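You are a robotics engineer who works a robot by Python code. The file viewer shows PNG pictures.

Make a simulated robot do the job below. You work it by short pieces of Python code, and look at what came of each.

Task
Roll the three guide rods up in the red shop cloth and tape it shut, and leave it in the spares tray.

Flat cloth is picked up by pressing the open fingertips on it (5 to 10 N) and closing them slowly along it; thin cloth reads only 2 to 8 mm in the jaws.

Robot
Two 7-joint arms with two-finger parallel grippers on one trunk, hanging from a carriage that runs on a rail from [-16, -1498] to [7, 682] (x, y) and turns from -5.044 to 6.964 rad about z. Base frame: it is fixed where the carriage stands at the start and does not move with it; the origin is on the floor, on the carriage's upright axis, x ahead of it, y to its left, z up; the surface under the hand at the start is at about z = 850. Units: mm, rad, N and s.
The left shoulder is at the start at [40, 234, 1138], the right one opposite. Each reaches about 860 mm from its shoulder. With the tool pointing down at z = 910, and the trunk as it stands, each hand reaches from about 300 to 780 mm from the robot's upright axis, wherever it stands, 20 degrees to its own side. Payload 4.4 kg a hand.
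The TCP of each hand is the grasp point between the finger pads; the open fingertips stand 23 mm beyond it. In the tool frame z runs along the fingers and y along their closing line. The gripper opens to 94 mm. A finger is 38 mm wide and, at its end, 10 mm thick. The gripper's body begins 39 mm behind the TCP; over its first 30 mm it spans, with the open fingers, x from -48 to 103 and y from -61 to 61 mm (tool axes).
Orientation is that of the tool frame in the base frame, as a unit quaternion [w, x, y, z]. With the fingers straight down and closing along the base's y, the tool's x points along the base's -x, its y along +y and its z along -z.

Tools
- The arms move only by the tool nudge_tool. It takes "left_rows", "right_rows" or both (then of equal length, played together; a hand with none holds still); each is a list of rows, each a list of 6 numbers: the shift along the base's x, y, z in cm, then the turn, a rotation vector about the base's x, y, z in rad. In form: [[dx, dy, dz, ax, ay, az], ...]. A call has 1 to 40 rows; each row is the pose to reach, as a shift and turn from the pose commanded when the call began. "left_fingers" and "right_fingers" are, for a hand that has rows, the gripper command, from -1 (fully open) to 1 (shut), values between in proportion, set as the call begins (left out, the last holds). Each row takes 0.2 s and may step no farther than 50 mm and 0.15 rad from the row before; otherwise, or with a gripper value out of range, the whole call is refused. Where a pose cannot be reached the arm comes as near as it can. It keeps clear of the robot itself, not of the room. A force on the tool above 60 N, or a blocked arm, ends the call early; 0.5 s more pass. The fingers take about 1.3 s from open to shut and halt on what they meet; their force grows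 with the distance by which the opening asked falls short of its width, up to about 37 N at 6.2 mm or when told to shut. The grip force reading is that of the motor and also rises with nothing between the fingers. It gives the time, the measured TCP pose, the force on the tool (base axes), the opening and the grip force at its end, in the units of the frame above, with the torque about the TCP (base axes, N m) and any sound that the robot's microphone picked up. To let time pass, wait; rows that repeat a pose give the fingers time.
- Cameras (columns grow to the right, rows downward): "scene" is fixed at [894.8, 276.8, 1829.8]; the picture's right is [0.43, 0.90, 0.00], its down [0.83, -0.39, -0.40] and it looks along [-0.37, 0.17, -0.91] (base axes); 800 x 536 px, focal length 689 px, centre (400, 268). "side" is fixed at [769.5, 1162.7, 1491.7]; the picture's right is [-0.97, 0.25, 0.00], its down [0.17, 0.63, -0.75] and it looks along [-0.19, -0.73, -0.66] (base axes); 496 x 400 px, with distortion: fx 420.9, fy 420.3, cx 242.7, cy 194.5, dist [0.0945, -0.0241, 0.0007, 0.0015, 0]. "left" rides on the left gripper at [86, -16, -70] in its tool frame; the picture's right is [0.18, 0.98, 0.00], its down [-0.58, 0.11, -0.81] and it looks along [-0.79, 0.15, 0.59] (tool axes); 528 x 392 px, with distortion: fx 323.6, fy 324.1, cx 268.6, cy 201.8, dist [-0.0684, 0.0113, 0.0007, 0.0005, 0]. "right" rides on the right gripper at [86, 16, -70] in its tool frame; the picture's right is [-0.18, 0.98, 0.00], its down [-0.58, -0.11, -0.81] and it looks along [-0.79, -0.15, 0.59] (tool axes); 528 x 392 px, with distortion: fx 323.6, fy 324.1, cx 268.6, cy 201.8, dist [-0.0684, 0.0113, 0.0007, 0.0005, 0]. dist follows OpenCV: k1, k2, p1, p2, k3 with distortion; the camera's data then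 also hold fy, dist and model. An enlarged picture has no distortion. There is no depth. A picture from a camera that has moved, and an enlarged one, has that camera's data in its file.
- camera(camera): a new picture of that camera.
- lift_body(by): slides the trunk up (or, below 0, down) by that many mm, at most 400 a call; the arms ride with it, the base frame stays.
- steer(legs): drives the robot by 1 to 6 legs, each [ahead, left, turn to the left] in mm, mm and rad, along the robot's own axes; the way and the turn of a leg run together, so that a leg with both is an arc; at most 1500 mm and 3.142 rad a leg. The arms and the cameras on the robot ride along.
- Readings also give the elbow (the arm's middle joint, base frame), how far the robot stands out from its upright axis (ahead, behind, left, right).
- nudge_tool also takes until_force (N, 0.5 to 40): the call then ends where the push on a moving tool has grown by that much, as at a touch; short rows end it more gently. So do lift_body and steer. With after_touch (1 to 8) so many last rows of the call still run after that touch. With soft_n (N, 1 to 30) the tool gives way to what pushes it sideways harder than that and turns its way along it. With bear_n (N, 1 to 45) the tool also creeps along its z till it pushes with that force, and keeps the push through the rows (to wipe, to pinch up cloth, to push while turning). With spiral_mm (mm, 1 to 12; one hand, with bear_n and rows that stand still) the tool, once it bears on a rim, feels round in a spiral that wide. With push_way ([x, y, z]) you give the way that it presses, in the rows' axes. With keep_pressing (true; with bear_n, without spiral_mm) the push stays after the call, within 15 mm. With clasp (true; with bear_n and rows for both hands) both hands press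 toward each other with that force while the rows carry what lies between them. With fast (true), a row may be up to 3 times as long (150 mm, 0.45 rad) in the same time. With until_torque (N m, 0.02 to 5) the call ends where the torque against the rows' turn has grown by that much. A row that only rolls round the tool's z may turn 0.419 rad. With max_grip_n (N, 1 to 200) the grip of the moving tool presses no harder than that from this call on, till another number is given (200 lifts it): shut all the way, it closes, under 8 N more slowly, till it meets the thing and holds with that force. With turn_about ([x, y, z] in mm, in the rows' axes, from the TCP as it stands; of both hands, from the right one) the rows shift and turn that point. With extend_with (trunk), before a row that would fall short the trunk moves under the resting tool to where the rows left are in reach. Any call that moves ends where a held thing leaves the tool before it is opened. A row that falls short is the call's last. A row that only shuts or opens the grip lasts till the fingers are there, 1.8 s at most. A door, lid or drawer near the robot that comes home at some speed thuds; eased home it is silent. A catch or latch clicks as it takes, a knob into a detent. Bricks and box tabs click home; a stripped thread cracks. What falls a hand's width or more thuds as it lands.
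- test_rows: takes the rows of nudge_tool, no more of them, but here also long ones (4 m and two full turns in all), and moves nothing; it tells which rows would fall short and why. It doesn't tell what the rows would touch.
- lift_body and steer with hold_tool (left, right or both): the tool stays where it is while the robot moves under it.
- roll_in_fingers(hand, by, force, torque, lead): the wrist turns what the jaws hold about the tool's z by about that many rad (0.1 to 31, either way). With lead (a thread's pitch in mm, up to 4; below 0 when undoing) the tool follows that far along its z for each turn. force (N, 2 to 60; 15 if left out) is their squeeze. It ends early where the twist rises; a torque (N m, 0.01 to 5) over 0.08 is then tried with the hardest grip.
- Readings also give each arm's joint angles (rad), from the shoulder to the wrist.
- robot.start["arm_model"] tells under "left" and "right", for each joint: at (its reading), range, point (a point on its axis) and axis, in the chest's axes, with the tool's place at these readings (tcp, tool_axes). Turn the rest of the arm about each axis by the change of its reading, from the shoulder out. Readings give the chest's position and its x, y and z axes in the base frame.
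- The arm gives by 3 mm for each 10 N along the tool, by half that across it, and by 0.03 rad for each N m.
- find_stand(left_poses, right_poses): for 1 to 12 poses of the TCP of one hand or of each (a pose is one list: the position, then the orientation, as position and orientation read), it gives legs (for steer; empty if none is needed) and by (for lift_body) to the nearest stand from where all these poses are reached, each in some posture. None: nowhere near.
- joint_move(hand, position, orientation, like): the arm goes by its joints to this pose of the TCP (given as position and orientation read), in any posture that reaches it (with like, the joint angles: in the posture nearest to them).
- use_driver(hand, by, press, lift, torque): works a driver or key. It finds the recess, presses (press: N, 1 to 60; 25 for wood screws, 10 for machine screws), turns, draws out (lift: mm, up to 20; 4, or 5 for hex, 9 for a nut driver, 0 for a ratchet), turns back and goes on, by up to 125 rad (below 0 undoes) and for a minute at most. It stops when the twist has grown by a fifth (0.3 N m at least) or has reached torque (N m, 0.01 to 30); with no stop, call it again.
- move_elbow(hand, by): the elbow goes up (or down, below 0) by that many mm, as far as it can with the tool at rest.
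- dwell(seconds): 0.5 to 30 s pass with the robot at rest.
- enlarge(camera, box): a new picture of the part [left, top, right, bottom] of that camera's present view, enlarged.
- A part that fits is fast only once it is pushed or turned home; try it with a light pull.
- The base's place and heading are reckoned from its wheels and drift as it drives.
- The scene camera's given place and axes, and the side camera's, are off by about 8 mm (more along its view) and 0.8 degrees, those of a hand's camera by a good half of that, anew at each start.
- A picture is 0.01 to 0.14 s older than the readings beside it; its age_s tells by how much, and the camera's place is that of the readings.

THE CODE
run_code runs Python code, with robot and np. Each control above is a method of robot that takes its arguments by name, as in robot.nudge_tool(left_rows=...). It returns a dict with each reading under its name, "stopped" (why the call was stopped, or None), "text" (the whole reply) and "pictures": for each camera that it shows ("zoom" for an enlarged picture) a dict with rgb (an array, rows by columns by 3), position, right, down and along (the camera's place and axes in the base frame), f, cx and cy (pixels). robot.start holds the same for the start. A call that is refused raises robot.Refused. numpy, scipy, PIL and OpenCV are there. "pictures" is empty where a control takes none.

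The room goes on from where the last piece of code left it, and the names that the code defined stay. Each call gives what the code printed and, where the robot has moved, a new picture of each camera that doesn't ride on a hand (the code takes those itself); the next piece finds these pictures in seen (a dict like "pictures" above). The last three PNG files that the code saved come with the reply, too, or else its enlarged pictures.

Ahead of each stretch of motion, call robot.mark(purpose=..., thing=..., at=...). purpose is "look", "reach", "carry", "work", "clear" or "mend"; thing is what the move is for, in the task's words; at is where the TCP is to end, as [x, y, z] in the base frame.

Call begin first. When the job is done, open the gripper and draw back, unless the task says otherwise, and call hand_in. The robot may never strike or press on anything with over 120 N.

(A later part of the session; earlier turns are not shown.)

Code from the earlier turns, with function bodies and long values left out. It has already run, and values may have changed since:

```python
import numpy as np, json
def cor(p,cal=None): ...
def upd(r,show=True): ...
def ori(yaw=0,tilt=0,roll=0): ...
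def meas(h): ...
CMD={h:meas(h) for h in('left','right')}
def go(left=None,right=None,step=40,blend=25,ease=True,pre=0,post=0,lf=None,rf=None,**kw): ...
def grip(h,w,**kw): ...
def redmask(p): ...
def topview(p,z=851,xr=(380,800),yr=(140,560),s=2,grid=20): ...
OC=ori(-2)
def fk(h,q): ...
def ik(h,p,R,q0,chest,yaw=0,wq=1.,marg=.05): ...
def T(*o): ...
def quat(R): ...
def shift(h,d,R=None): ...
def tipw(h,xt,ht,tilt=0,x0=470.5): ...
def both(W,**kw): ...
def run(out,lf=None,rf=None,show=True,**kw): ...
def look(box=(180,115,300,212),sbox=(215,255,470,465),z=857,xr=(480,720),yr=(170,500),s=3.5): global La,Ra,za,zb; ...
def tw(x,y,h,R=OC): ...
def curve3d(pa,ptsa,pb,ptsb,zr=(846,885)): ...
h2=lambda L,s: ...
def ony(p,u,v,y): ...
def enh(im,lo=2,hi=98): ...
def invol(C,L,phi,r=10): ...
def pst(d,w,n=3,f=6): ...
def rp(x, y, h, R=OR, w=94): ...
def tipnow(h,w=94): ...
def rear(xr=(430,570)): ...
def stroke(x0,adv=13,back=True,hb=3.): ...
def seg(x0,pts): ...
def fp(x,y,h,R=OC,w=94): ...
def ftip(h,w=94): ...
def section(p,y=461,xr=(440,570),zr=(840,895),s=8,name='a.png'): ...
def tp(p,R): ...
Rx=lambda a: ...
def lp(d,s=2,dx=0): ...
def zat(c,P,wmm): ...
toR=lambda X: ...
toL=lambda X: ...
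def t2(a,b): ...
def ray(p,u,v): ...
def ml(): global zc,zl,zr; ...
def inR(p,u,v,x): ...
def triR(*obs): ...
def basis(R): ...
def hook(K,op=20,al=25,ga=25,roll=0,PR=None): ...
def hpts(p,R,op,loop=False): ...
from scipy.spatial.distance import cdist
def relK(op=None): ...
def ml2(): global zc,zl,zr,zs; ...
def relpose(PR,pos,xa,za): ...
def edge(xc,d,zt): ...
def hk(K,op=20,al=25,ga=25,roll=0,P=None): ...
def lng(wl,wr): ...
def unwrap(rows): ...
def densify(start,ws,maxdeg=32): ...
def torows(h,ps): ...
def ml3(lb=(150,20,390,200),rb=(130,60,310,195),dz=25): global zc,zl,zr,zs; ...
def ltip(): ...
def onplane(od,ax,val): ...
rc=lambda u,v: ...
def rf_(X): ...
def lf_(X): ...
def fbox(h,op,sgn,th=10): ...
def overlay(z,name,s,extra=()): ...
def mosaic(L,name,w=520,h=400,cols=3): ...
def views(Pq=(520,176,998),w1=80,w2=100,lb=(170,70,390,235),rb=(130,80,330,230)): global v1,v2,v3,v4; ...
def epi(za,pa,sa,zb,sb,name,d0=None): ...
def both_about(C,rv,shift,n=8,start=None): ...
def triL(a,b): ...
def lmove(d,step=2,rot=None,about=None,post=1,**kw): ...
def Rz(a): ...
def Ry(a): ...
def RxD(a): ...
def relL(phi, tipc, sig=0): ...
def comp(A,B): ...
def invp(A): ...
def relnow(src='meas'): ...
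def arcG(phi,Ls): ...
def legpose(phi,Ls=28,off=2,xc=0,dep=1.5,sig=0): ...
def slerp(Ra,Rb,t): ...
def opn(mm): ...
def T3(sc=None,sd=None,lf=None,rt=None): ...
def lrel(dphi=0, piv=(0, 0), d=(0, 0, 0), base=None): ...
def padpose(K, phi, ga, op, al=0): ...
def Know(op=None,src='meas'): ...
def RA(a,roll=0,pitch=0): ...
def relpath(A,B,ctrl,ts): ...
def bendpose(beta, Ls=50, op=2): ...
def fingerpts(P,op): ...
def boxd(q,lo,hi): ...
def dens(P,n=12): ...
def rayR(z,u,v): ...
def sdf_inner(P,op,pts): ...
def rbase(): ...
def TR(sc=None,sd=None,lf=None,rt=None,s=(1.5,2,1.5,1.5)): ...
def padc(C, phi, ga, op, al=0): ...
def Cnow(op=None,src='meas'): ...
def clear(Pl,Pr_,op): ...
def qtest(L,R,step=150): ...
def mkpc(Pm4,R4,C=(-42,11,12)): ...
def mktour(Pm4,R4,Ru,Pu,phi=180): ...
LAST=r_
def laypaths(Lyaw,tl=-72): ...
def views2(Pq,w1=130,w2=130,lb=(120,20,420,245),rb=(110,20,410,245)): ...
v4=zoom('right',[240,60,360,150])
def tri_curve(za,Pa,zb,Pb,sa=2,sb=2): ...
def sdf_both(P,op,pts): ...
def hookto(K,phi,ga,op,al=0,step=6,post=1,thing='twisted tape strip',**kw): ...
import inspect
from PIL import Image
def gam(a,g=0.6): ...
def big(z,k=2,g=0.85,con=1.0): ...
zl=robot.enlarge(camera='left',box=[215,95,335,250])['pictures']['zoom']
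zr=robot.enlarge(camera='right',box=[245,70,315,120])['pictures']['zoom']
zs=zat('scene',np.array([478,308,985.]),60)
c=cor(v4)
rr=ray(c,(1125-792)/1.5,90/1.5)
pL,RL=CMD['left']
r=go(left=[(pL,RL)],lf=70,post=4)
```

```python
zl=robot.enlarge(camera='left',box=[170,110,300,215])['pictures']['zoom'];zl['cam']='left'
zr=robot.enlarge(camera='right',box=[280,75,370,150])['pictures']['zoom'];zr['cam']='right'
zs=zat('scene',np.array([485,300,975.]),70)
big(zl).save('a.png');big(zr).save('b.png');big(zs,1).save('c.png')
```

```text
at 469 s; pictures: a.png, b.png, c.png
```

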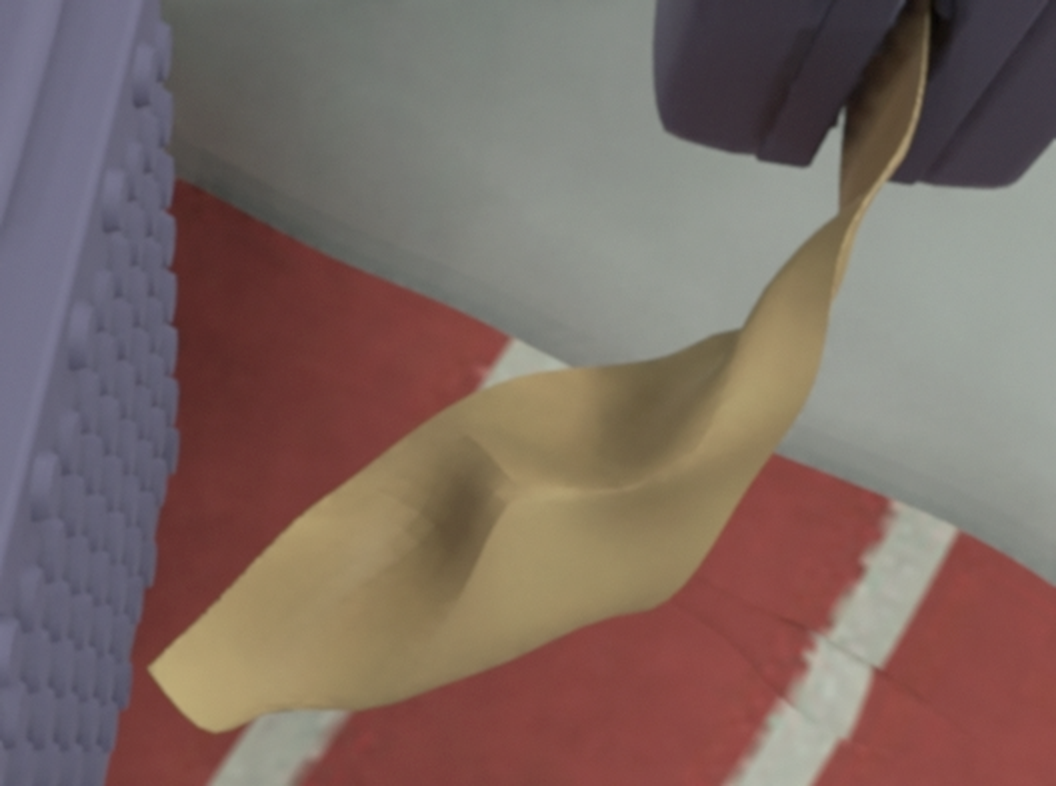

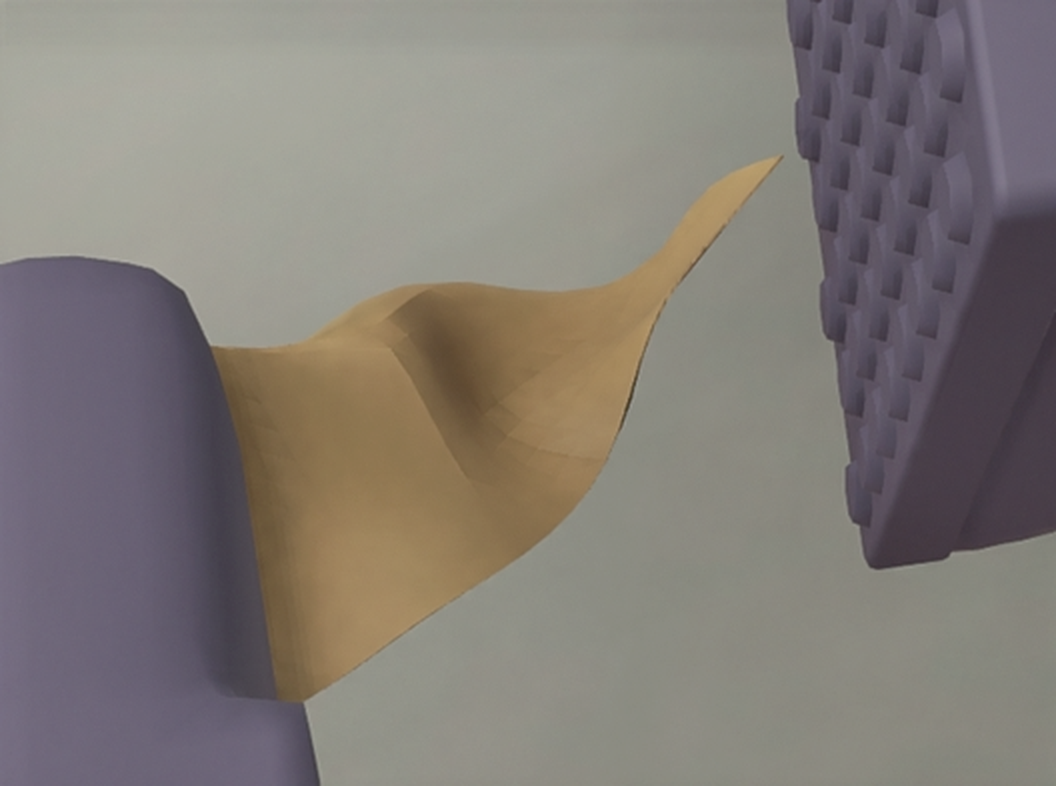

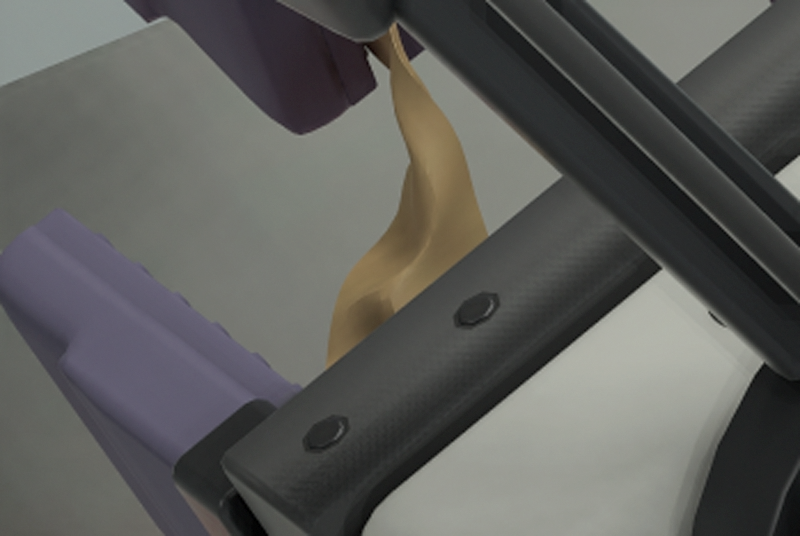

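```python
np.set_printoptions(precision=2,suppress=True)
for nm,R in [('ori178',ori(178)),('ori-2',ori(-2)),('ori-2,-72',ori(-2,-72)),('OC',OC),('RA18',RA(18,0,-3)),('RA0,-90,-18',RA(-2,-90,-18)),('RA0,-90,18',RA(-2,-90,18))]:
    print(nm,R.as_matrix().T.round(2).tolist())
def Tf(*o):
    X,e=T(*o); return rf_(X).round(1),e
print('Lcorner',Tf((zl,150/2,668/2),(zr,782/2,157/2)))
print('end2',Tf((zl,215/2,730/2),(zr,715/2,190/2)))
print('ridge',Tf((zl,510/2,495/2),(zr,430/2,292/2)),Tf((zl,510/2,495/2),(zr,430/2,292/2),(zs,395,285)))
La=[(740,330),(650,360),(560,368),(480,395),(400,445),(310,510),(230,590),(150,668)]
Lb=[(305,700),(450,607),(540,545),(600,475),(625,420),(660,305),(720,235),(782,157)]
for X,e in tri_curve(zl,La,zr,Lb): print(rf_(np.array(X)).round(1),e)
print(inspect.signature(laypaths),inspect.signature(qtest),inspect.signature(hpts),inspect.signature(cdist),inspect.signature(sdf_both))
```

```text
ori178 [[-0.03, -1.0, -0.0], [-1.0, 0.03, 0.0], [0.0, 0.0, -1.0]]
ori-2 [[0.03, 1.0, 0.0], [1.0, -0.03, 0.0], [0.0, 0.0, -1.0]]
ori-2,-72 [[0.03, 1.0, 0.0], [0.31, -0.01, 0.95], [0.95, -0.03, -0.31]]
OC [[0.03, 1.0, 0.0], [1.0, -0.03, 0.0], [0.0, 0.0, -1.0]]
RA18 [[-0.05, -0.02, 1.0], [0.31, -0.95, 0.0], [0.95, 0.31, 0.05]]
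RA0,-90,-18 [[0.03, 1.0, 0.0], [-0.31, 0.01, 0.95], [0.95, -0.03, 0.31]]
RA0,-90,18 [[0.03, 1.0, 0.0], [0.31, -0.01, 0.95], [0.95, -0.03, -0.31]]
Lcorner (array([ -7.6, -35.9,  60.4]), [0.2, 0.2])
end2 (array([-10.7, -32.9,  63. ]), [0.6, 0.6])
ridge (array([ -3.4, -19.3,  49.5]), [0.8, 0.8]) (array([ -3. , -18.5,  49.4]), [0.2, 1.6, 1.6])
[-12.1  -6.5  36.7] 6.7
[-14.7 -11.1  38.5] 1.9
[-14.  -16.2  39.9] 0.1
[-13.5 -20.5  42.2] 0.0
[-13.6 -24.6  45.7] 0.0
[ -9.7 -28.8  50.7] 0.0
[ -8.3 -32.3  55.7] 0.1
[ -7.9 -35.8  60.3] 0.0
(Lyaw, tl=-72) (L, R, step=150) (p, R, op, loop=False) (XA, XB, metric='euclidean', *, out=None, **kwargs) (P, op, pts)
at 469 s; pictures: none, as the robot has not moved
```

```python
pL,RL=CMD['left']
zt=RL.as_matrix()[:,2]
W1=(pL-zt*45+np.array([0,0,15.]),RL)
W2=(np.array([555,335,1040.]),ori(-2))
print(qtest([W1,W2],None))
pR,RR=CMD['right']
from scipy.spatial.distance import cdist as _cd
for s in np.linspace(0,1,6):
    p=W1[0]*(1-s)+W2[0]*s; R=slerp(W1[1],W2[1],s)
    print(round(s,1),_cd(hpts(p,R,84),hpts(pR,RR,2)).min().round(1))
```

```text
every row is in reach
0.0 59.2
0.2 52.8
0.4 46.2
0.6 41.8
0.8 41.7
1.0 45.3
at 469 s; pictures: scene, side
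```

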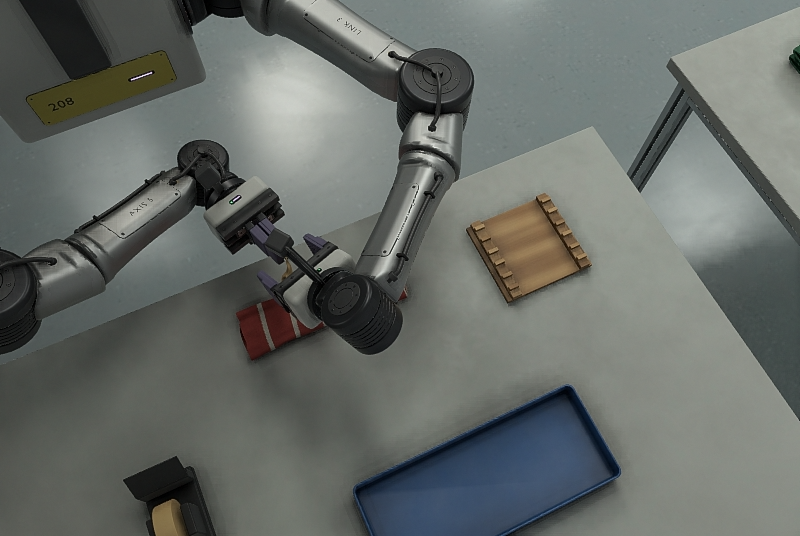

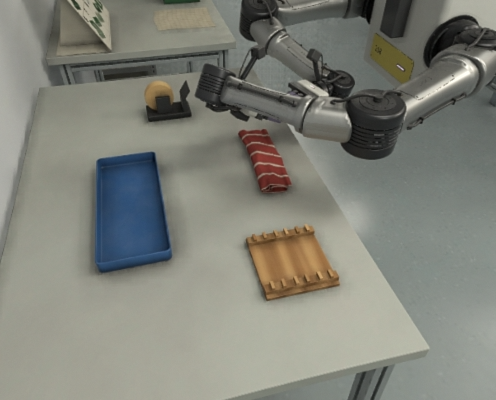

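```python
W2=(np.array([562,340,1035.]),ori(-2))
robot.mark(purpose='reach',thing='tape strip end on the roll',at=[562,340,1035])
r=go(left=[W1,W2],lf=84,step=24,post=1)
print(LAST['left_joint angles'])
Pe=np.array([490,297,972.])
views(Pe,90,90,lb=(120,150,320,300),rb=(250,60,390,170))
```

```text
t 475.8 stopped: None
   left [561.3, 340.3, 1034.4] cmd [ 562.  340. 1035.] F [-0.5, 0.0, 0.4] T [-0.03, 0.0, 0.0] open 83.5 g 0.0
[1.923, 0.613, -1.778, 1.597, 1.855, -1.569, -0.648]
at 476 s; pictures: scene, side, a.png, b.png, c.png
```

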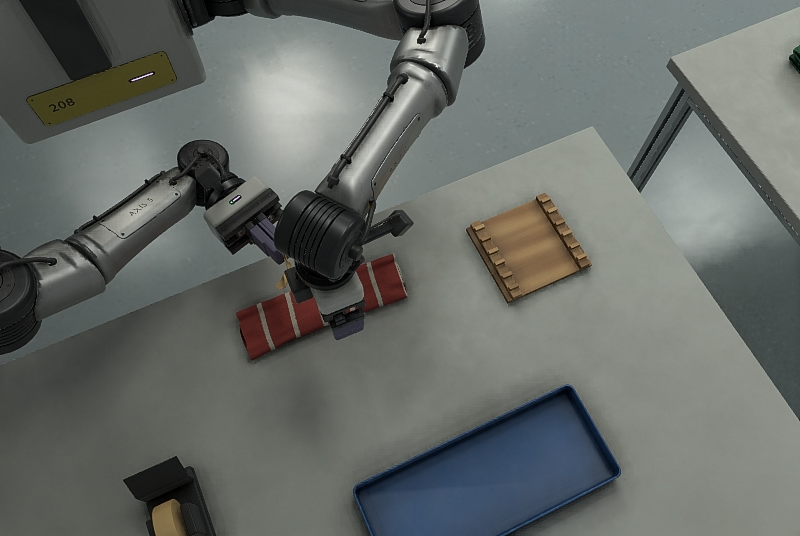

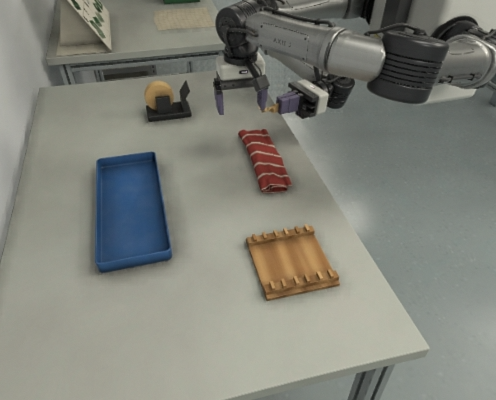

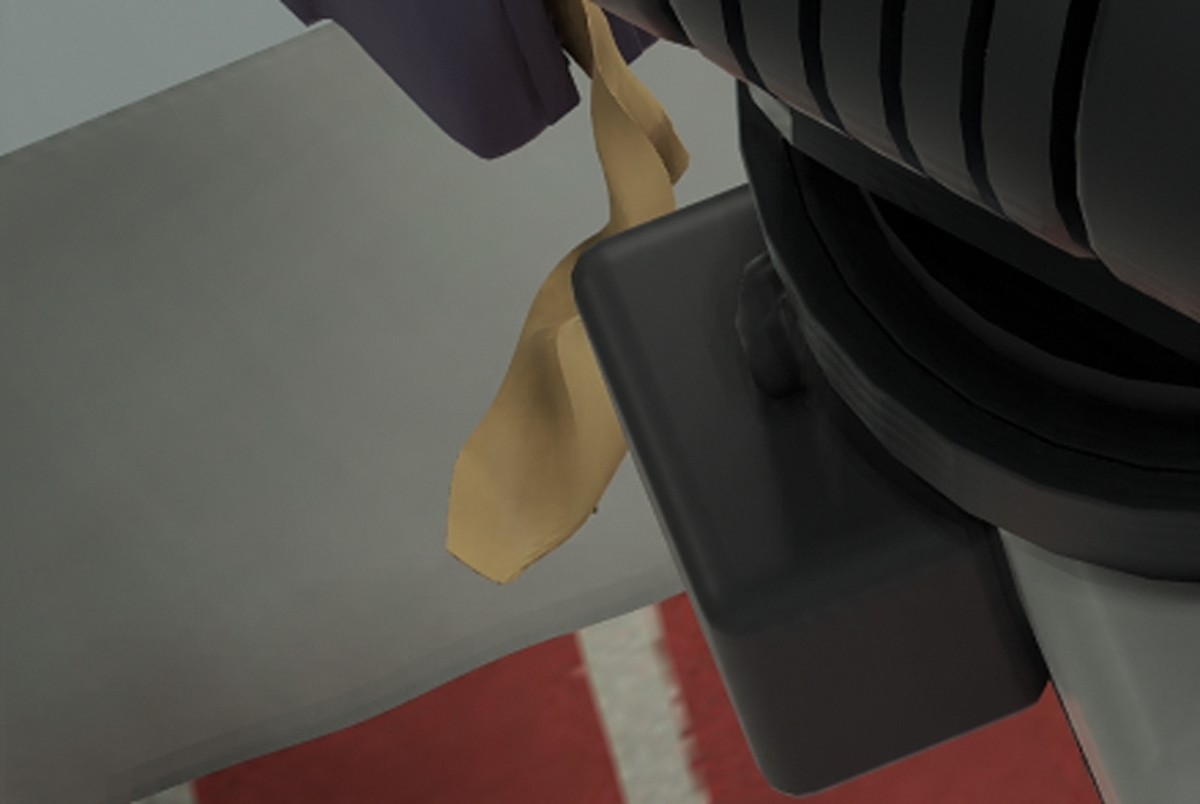

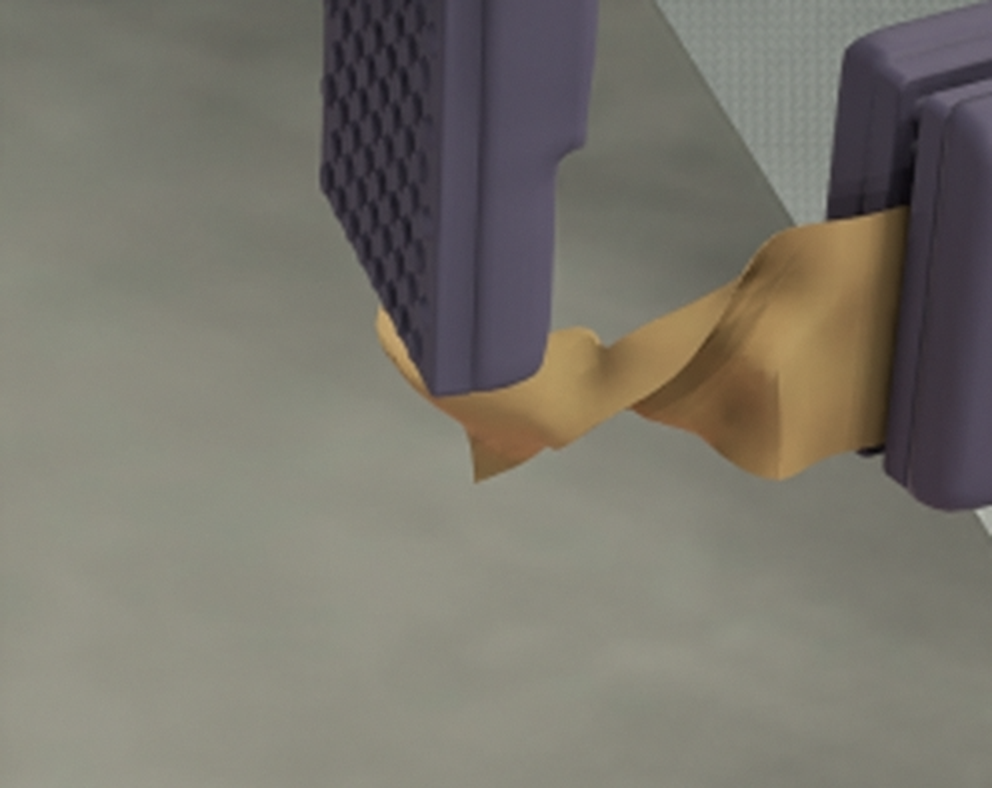

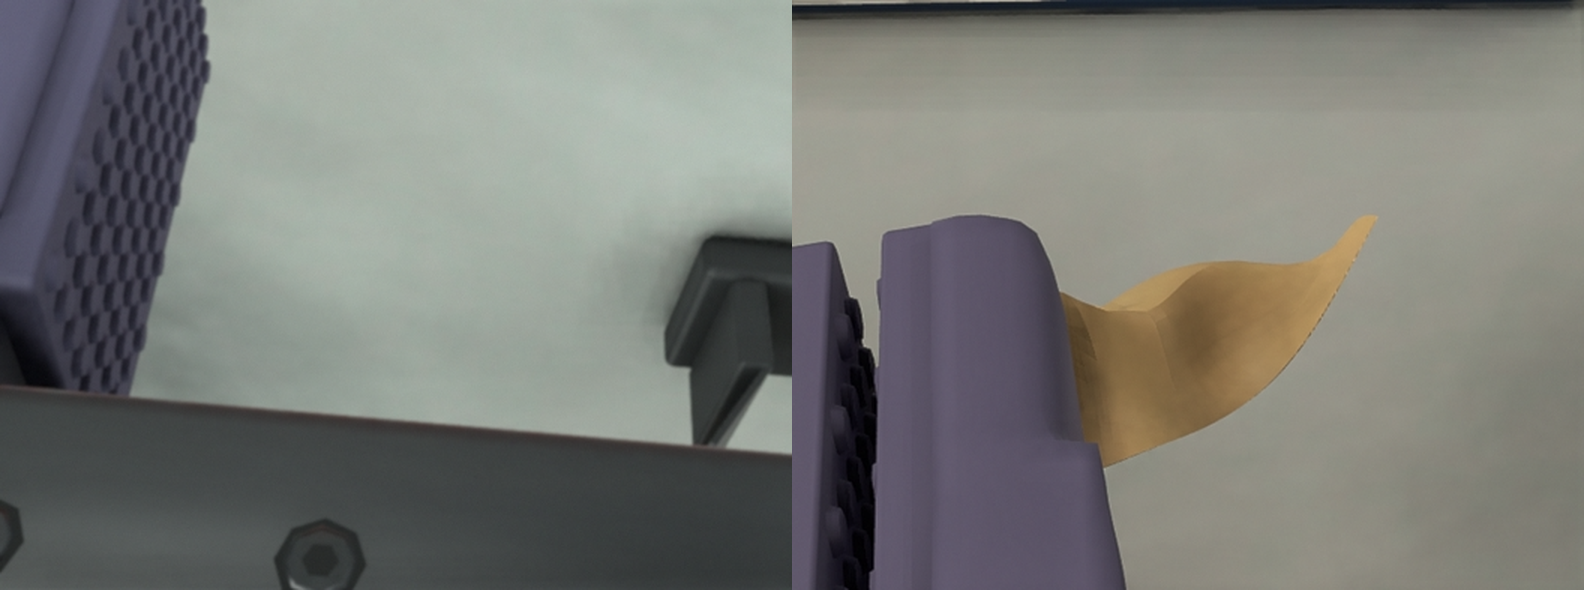

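```python
zl=zat('left',Pe,90); zr=zat('right',Pe,70); zs=zat('scene',Pe,80); zd=zat('side',Pe,80)
big(zl).save('a.png'); big(zd).save('b.png')
Image.fromarray(np.hstack([np.array(big(zs,1)),np.pad(np.array(big(zr,1)),((0,536-393),(0,0),(0,0)))])).save('c.png')
```

```text
at 477 s; pictures: a.png, b.png, c.png
```

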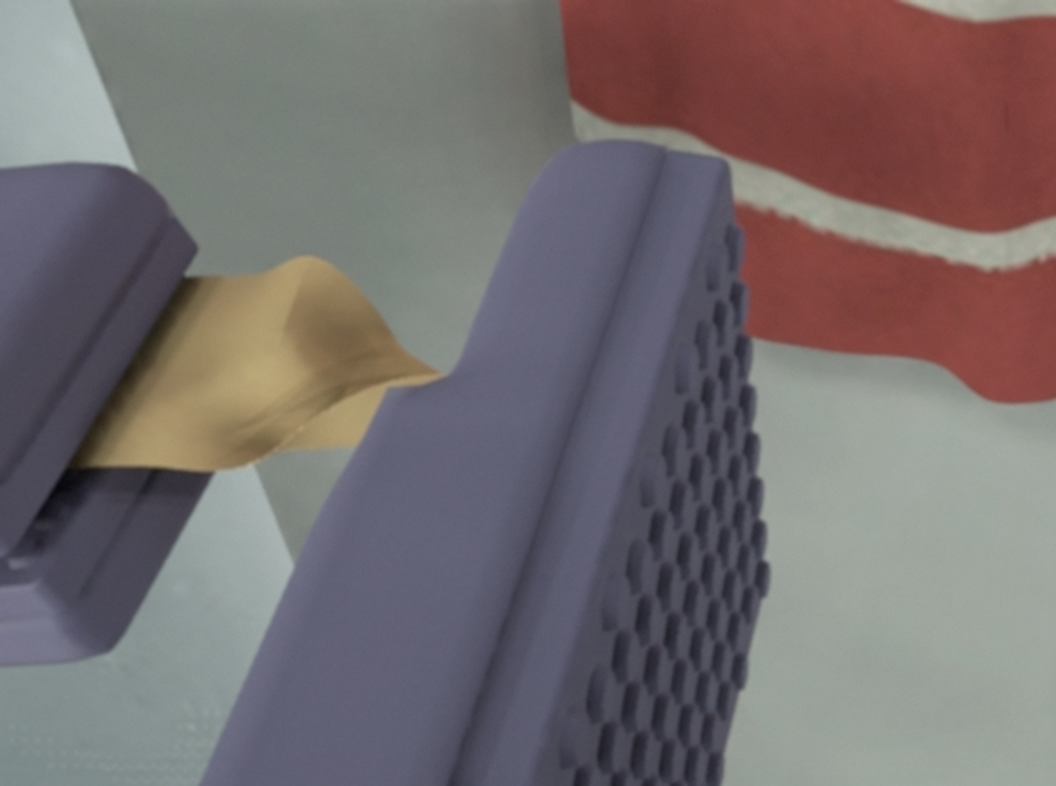

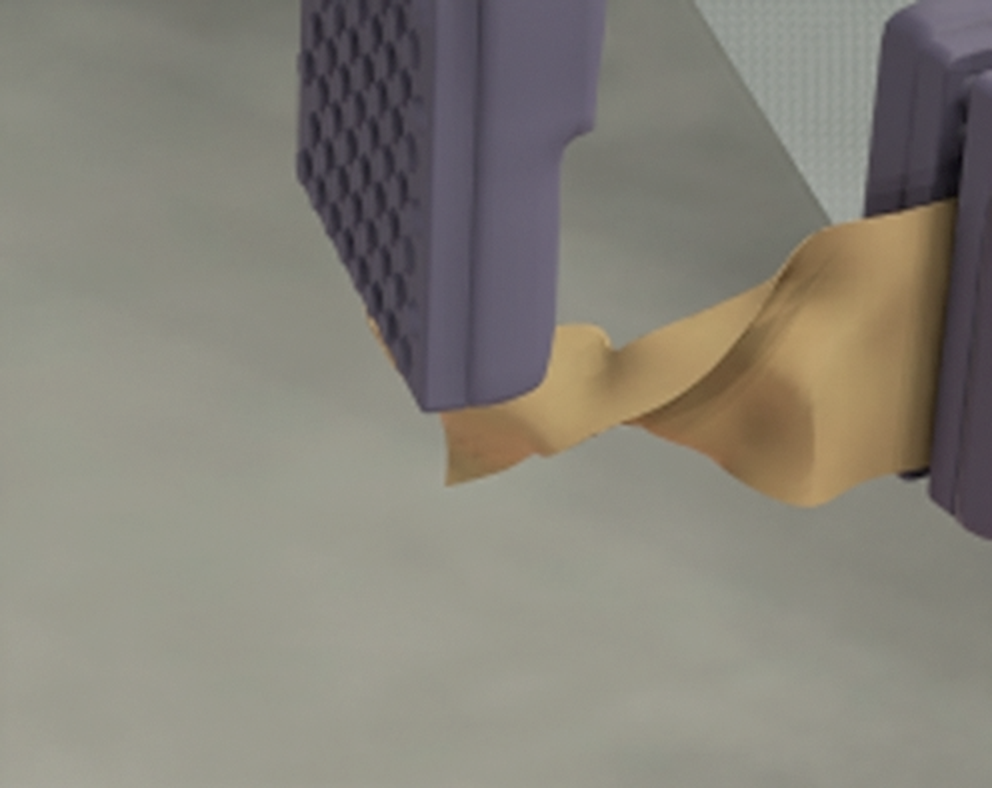

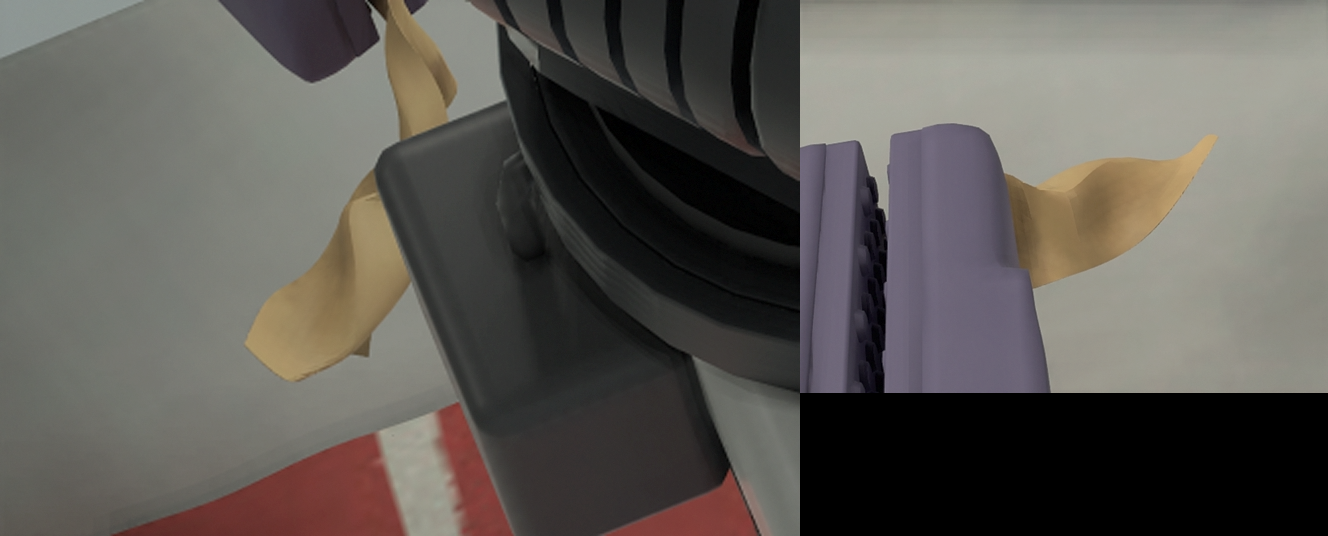

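```python
def Tb(*o):
    X,e=T(*o); return X.round(1),rf_(X).round(1),e
print('Lcorner',Tb((zs,245,343),(zr,(1216-800),135)))
print('end2',Tb((zs,293,381),(zd,368/2,318/2)))
print('Ucorner',Tb((zs,368,357),(zd,447/2,486/2)))
print('Ukink',Tb((zs,410,280),(zd,547/2,456/2)))
print('ridge',Tb((zs,375,195),(zd,600/2,327/2)))
print('Lbulge',Tb((zs,456,90),(zd,810/2,505/2),(zl,305/2,257/2)))
print('Uroot',Tb((zd,825/2,228/2),(zl,225/2,470/2)))
```

```text
Lcorner (array([494.4, 277.9, 979.9]), array([ -6. , -37.9,  48.5]), [0.0, 0.0])
end2 (array([497.9, 281.1, 973.2]), array([-12.9, -35.9,  52.4]), [0.1, 0.1])
Ucorner (array([493.6, 289.8, 961.9]), array([-24.1, -26.3,  50.3]), [0.0, 0.0])
Ukink (array([488.5, 297.4, 967.7]), array([-18.2, -17.6,  48. ]), [0.9, 0.9])
ridge (array([483.6, 297.4, 979.2]), array([ -6.4, -16.1,  43.9]), [0.0, 0.0])
Lbulge (array([470.5, 310.2, 969. ]), array([-16.2,   0. ,  34.7]), [0.5, 1.2, 1.5])
Uroot (array([465.4, 296.9, 984.7]), array([ -0. , -11.2,  26.7]), [0.8, 0.8])
at 477 s; pictures: none, as the robot has not moved
```

```python
La=[(375,172),(350,205),(335,232),(320,255),(295,275),(272,292),(258,315),(245,343)]
Lb=[(230,287),(290,270),(340,243),(380,195),(400,165),(416,135)]
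for X,e in tri_curve(zs,La,zr,Lb,sa=1,sb=1): print('L',rf_(np.array(X)).round(1),e)
Ua=[(825,228),(790,260),(750,330),(700,380),(625,420),(547,456),(500,470),(447,486)]
Ub=[(386,0),(405,25),(425,60),(445,110),(440,180),(425,240),(410,280),(390,320),(368,357)]
for X,e in tri_curve(zd,Ua,zs,Ub,sa=2,sb=1): print('U',rf_(np.array(X)).round(1),e)
zs2=zat('scene',np.array([487,290,974.]),45); big(zs2,1).resize((1200,804),Image.LANCZOS).save('a.png')
zr2=zat('right',np.array([487,290,974.]),45); big(zr2).save('b.png')
```

```text
L [-16.2 -12.6  36.6] 0.2
L [-16.5 -17.2  37.8] 0.0
L [-17.1 -20.4  39. ] 0.1
L [-16.8 -23.5  40.2] 0.0
L [-15.5 -27.2  40.9] 0.1
L [-12.1 -31.   42.6] 0.0
L [ -9.7 -34.3  44.9] 0.0
L [ -6.2 -37.9  48.4] 0.0
U [ 6.  -2.5 32.8] 0.1
U [ 3.9 -2.6 35.9] 0.0
U [-1.8 -3.1 38.8] 0.1
U [-6.2 -4.7 42. ] 0.1
U [-11.1  -9.5  45.6] 0.0
U [-16.8 -15.7  48.3] 0.1
U [-20.  -20.3  49.4] 0.1
U [-24.1 -26.3  50.3] 0.0
at 477 s; pictures: a.png, b.png
```

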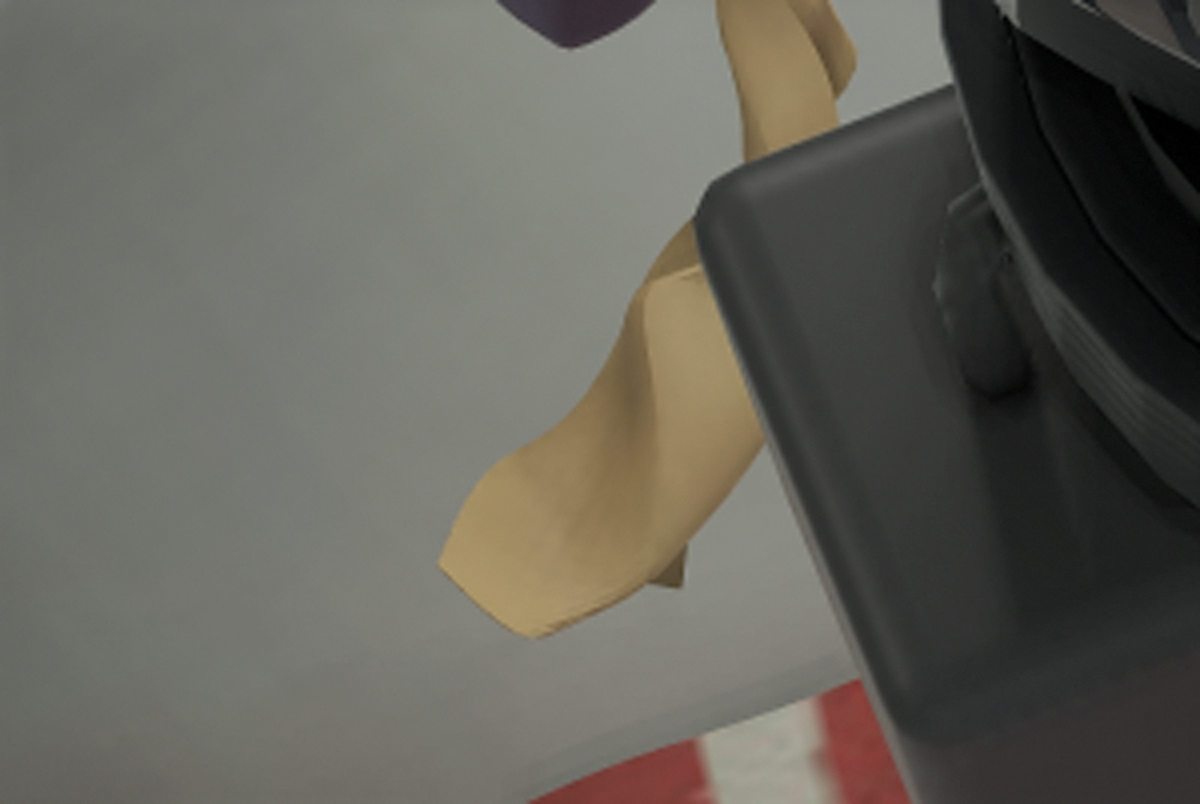

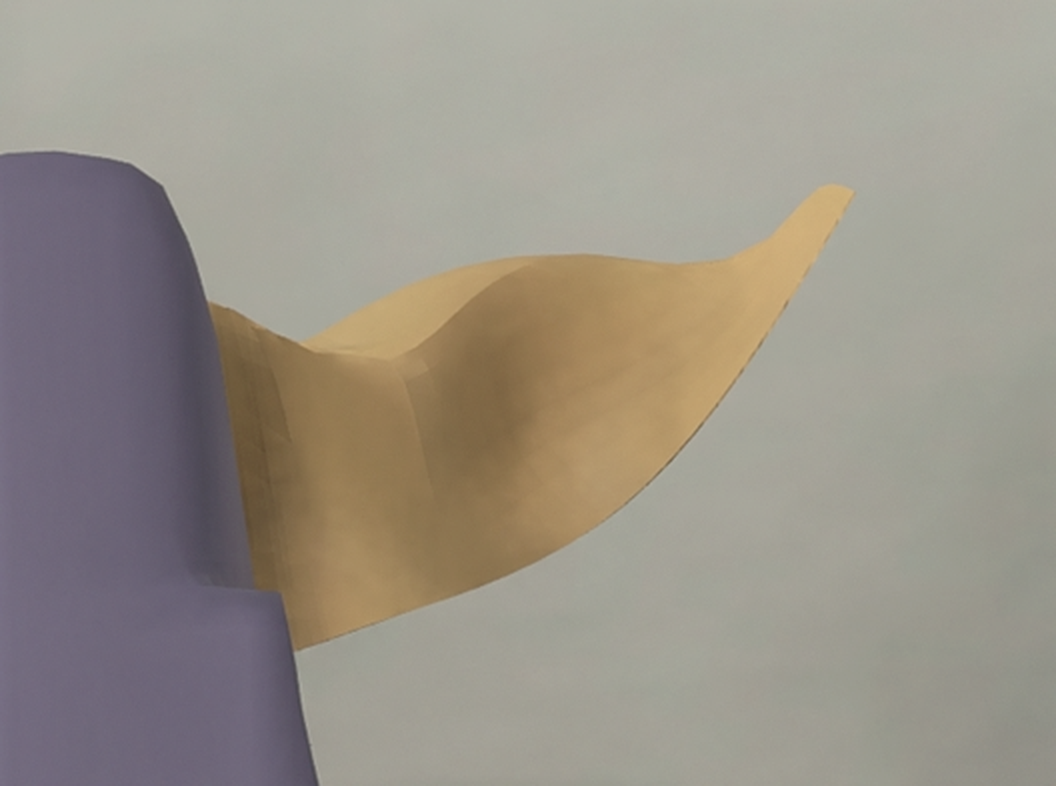

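```python
from scipy.spatial.transform import Rotation as Ro
def nrm(v): v=np.array(v,float); return v/np.linalg.norm(v)
FL=np.array([1,-1,1.])
def endframe(E0,w,s):
    w=nrm(w); s=nrm(s); s=nrm(s-w*(s@w)); l=np.cross(w,s)
    return dict(E=np.array(E0,float),w=w,s=s,l=l)
EF=endframe((-15,-33.3,51),(-0.84,0.54,0.08),(-0.25,-0.35,-0.9))
def pinchpose(PR,EF,bite):
    p,R=PR; M=R.as_matrix()
    E=p+M@(EF['E']*FL); l=M@(EF['l']*FL); s=M@(EF['s']*FL)
    z=-l; y=-s; x=np.cross(y,z); RL=Ro.from_matrix(np.c_[x,y,z])
    return (E-l*bite-z*23,RL)
def clr(L,R,opL=2): return round(float(_cd(hpts(L[0],L[1],opL),hpts(R[0],R[1],2)).min()),1)
def yawof(R):
    M=R.as_matrix(); return round(float(np.degrees(np.arctan2(M[1,1],M[0,1]))),1)
for a,ro,pi_ in [(10,-105,0),(15,-105,-8),(5,-105,5),(10,-95,0),(15,-115,0)]:
    PR=tp(np.array([452,322,950.]),RA(a,ro,pi_))
    L=pinchpose(PR,EF,9); Ls=pinchpose(PR,EF,-20)
    print(a,ro,pi_,L[0].round(0),L[1].as_matrix()[:,2].round(2),yawof(L[1]),clr(L,PR,30),qtest([Ls,L],[PR,PR]))
```

```text
10 -105 0 [487. 319. 998.] [-0.47  0.16 -0.87] 22.5 19.0 every row is in reach
15 -105 -8 [ 480.  320. 1002.] [-0.36  0.15 -0.92] 27.0 19.0 every row is in reach
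5 -105 5 [491. 316. 995.] [-0.52  0.2  -0.83] 18.1 19.0 every row is in reach
10 -95 0 [489. 311. 996.] [-0.49  0.31 -0.81] 26.4 19.0 every row is in reach
15 -115 0 [485. 330. 999.] [-0.44 -0.03 -0.9 ] 23.2 19.0 every row is in reach
at 477 s; pictures: scene, side
```

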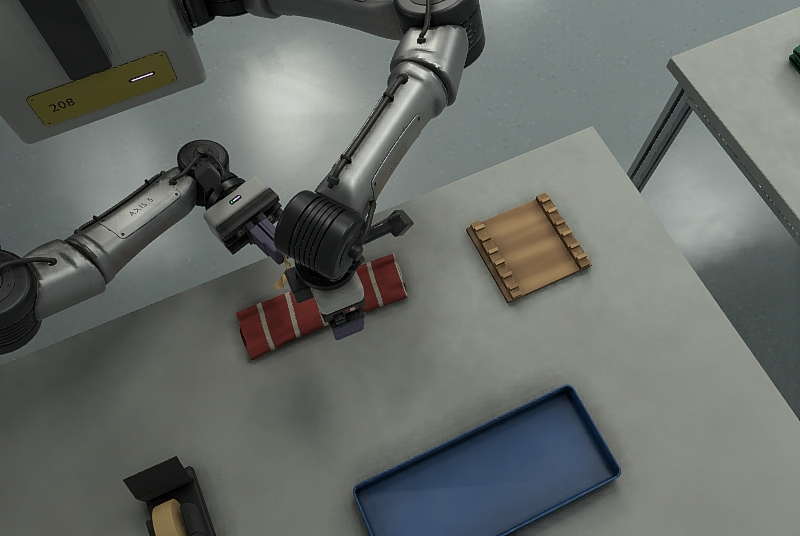

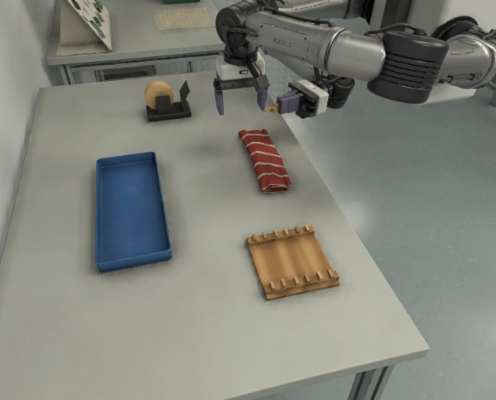

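```python
PRp=tp(np.array([452,322,950.]),RA(8,-105,3))
Ls=pinchpose(PRp,EF,-24)
pL,RL=CMD['left'];pR,RR=CMD['right']
print([clr((pL*(1-s)+Ls[0]*s,slerp(RL,Ls[1],s)),(pR*(1-s)+PRp[0]*s,slerp(RR,PRp[1],s)),60) for s in np.linspace(0,1,6)])
print(qtest([Ls],[PRp]))
robot.mark(purpose='mend',thing='twisted tape strip',at=[float(v) for v in Ls[0]])
r=go(left=[Ls],right=[PRp],lf=44,step=30,post=1)
print(LAST['left_joint angles'],LAST['right_joint angles'])
def Epos(EF): 
    p,R=meas('right'); return p+R.as_matrix()@(EF['E']*FL)
def look4(Pe,w=70,wl=None,wr=None):
    global zl,zr,zs,zd
    zl=zat('left',Pe,wl or w); zr=zat('right',Pe,wr or w); zs=zat('scene',Pe,w*1.2); zd=zat('side',Pe,w)
    big(zl).save('a.png'); big(zr).save('b.png')
    Image.fromarray(np.hstack([np.array(big(zs,1)),np.pad(np.array(big(zd,1)),((0,536-zd['rgb'].shape[0]),(0,0),(0,0)))])).save('c.png')
look4(Epos(EF)-np.array([8,0,12.]),80)
```

```text
[63.4, 50.6, 45.0, 45.9, 51.9, 51.5]
every row is in reach
t 481.9 stopped: None
   left [503.4, 312.2, 1024.4] cmd [ 506.1  312.2 1024.3] F [0.2, 1.0, 0.2] T [0.03, 0.03, 0.05] open 43.7 g 0.1
   right [428.6, 320.1, 950.1] cmd [429.3 318.8 951.2] F [0.3, -0.4, -0.4] T [-0.01, 0.03, 0.0] open 1.7 g 8.2
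[1.932, 0.442, -1.922, 1.473, 2.25, -1.878, -0.309] [1.948, -0.374, -2.19, 1.937, 0.478, -1.817, -2.536]
at 482 s; pictures: scene, side, a.png, b.png, c.png
```

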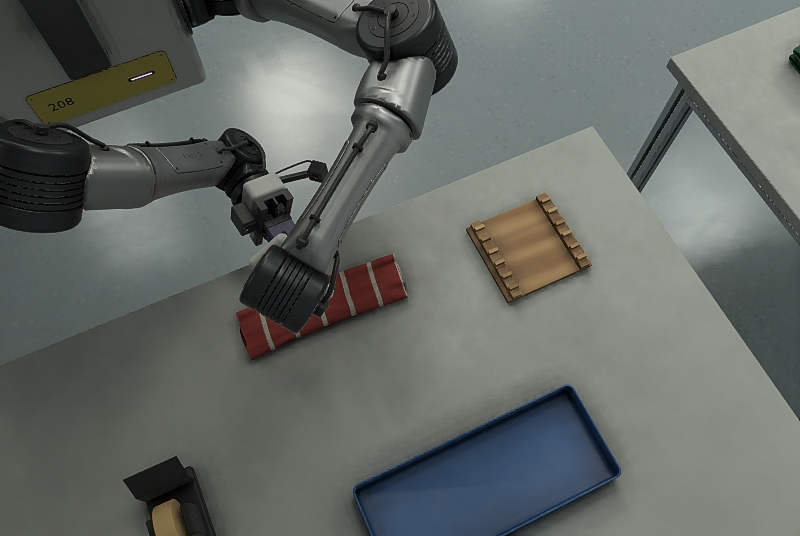

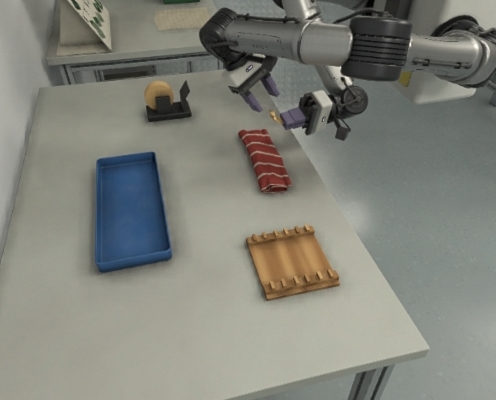

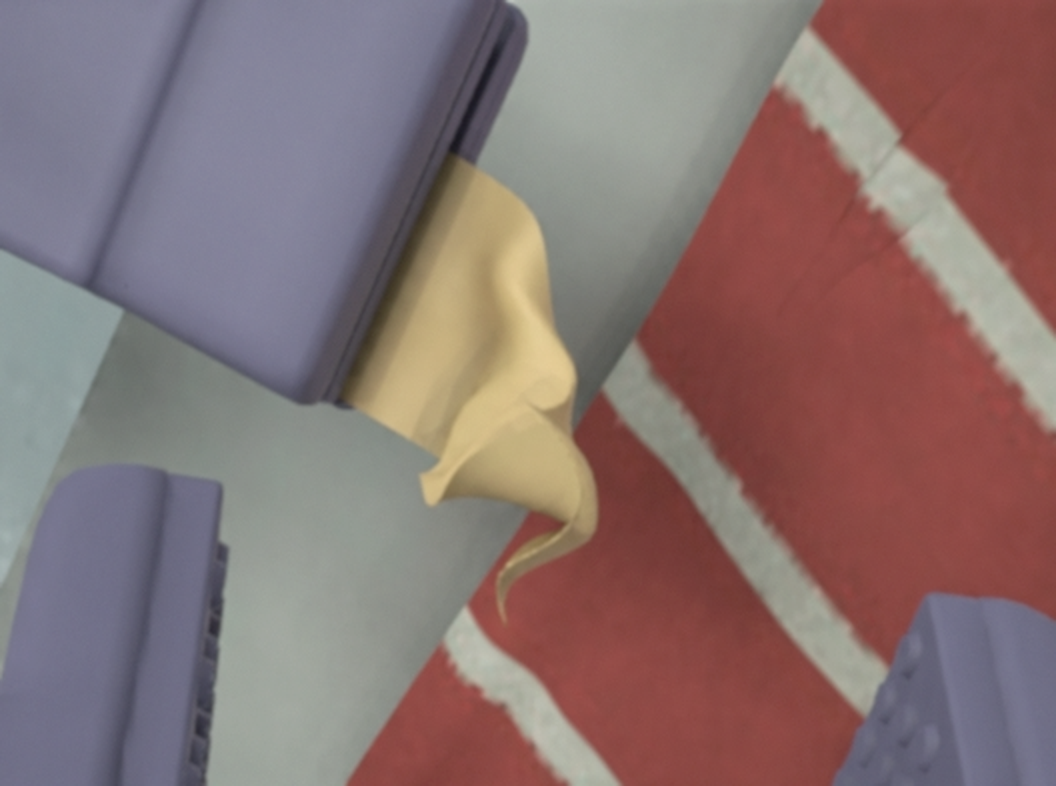

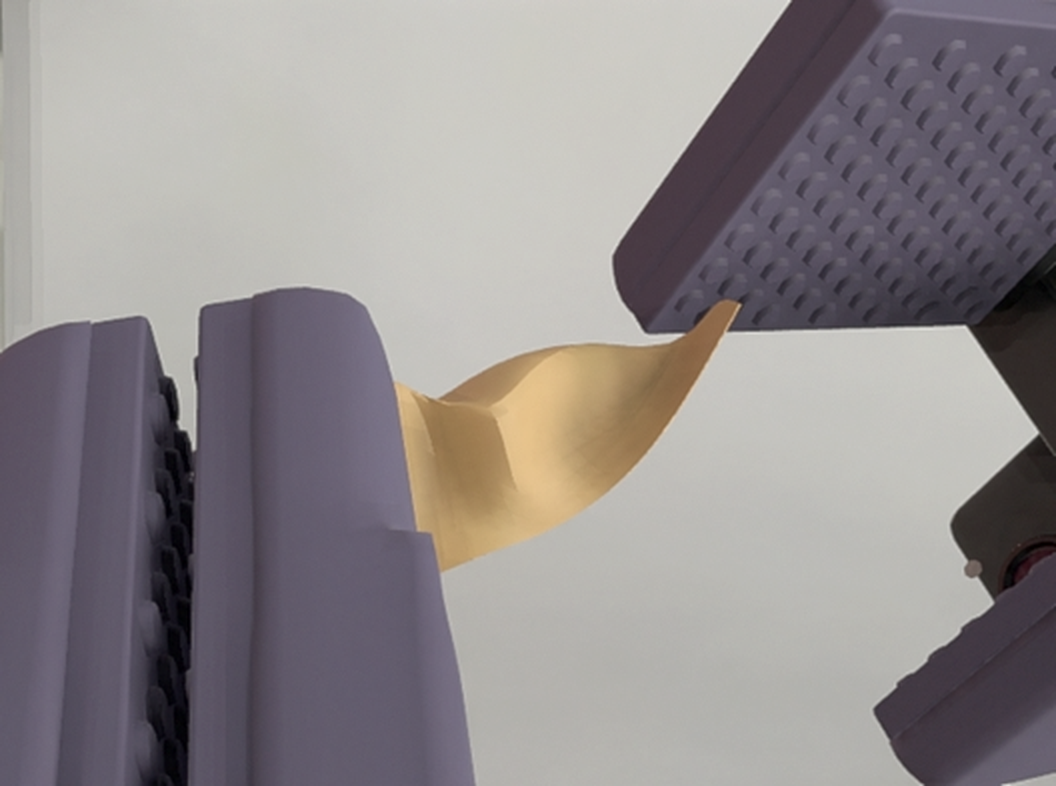

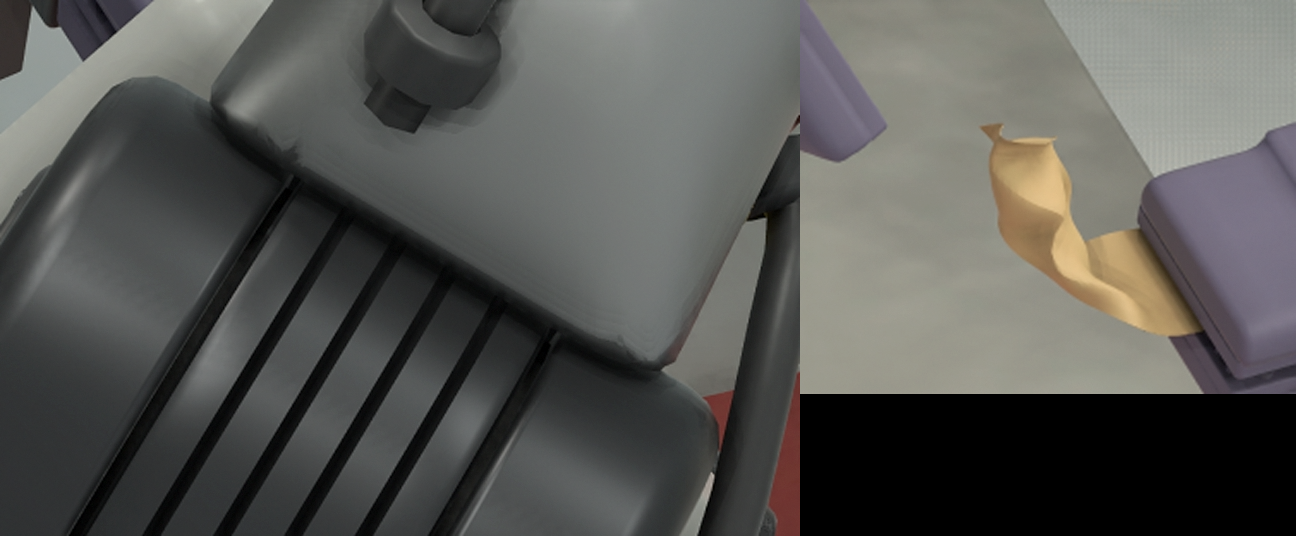

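```python
import cv2
Lpts=np.array([(-17,0,23),(-16.2,0,34.7),(-16.2,-12.6,36.6),(-16.5,-17.2,37.8),(-17.1,-20.4,39),(-16.8,-23.5,40.2),(-15.5,-27.2,40.9),(-12.1,-31,42.6),(-9.7,-34.3,44.9),(-6.2,-37.9,48.4)])
Upts=np.array([(7,0,23),(6,-2.5,32.8),(3.9,-2.6,35.9),(-1.8,-3.1,38.8),(-6.2,-4.7,42),(-11.1,-9.5,45.6),(-16.8,-15.7,48.3),(-20,-20.3,49.4),(-24.1,-26.3,50.3)])
Epts=np.array([(-6.2,-37.9,48.4),(-12.9,-35.9,52.4),(-24.1,-26.3,50.3)])
def r2b(P):
    p,R=meas('right'); return p+(np.atleast_2d(P)*FL)@R.as_matrix().T
def prj(z,X):
    c=cor(z); X=np.atleast_2d(X)-np.array(c['position'])
    d=X@np.array(c['along']); return np.c_[c['cx']+c['f']*(X@np.array(c['right']))/d, c['cy']+c['f']*(X@np.array(c['down']))/d]
def drawon(z,curves,k=2):
    im=np.array(big(z,k)).copy()
    for X,col in curves:
        uv=prj(z,X)*k
        for i,q in enumerate(uv):
            cv2.circle(im,(int(q[0]),int(q[1])),3,col,-1)
            if i: cv2.line(im,(int(uv[i-1][0]),int(uv[i-1][1])),(int(q[0]),int(q[1])),col,1)
    return im
cv=[(r2b(Lpts),(0,0,255)),(r2b(Upts),(0,200,0)),(r2b(Epts),(255,0,255))]
Image.fromarray(drawon(zl,cv)).save('a.png');Image.fromarray(drawon(zr,cv)).save('b.png');Image.fromarray(drawon(zd,cv)).save('c.png')
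```

```text
at 482 s; pictures: a.png, b.png, c.png
```

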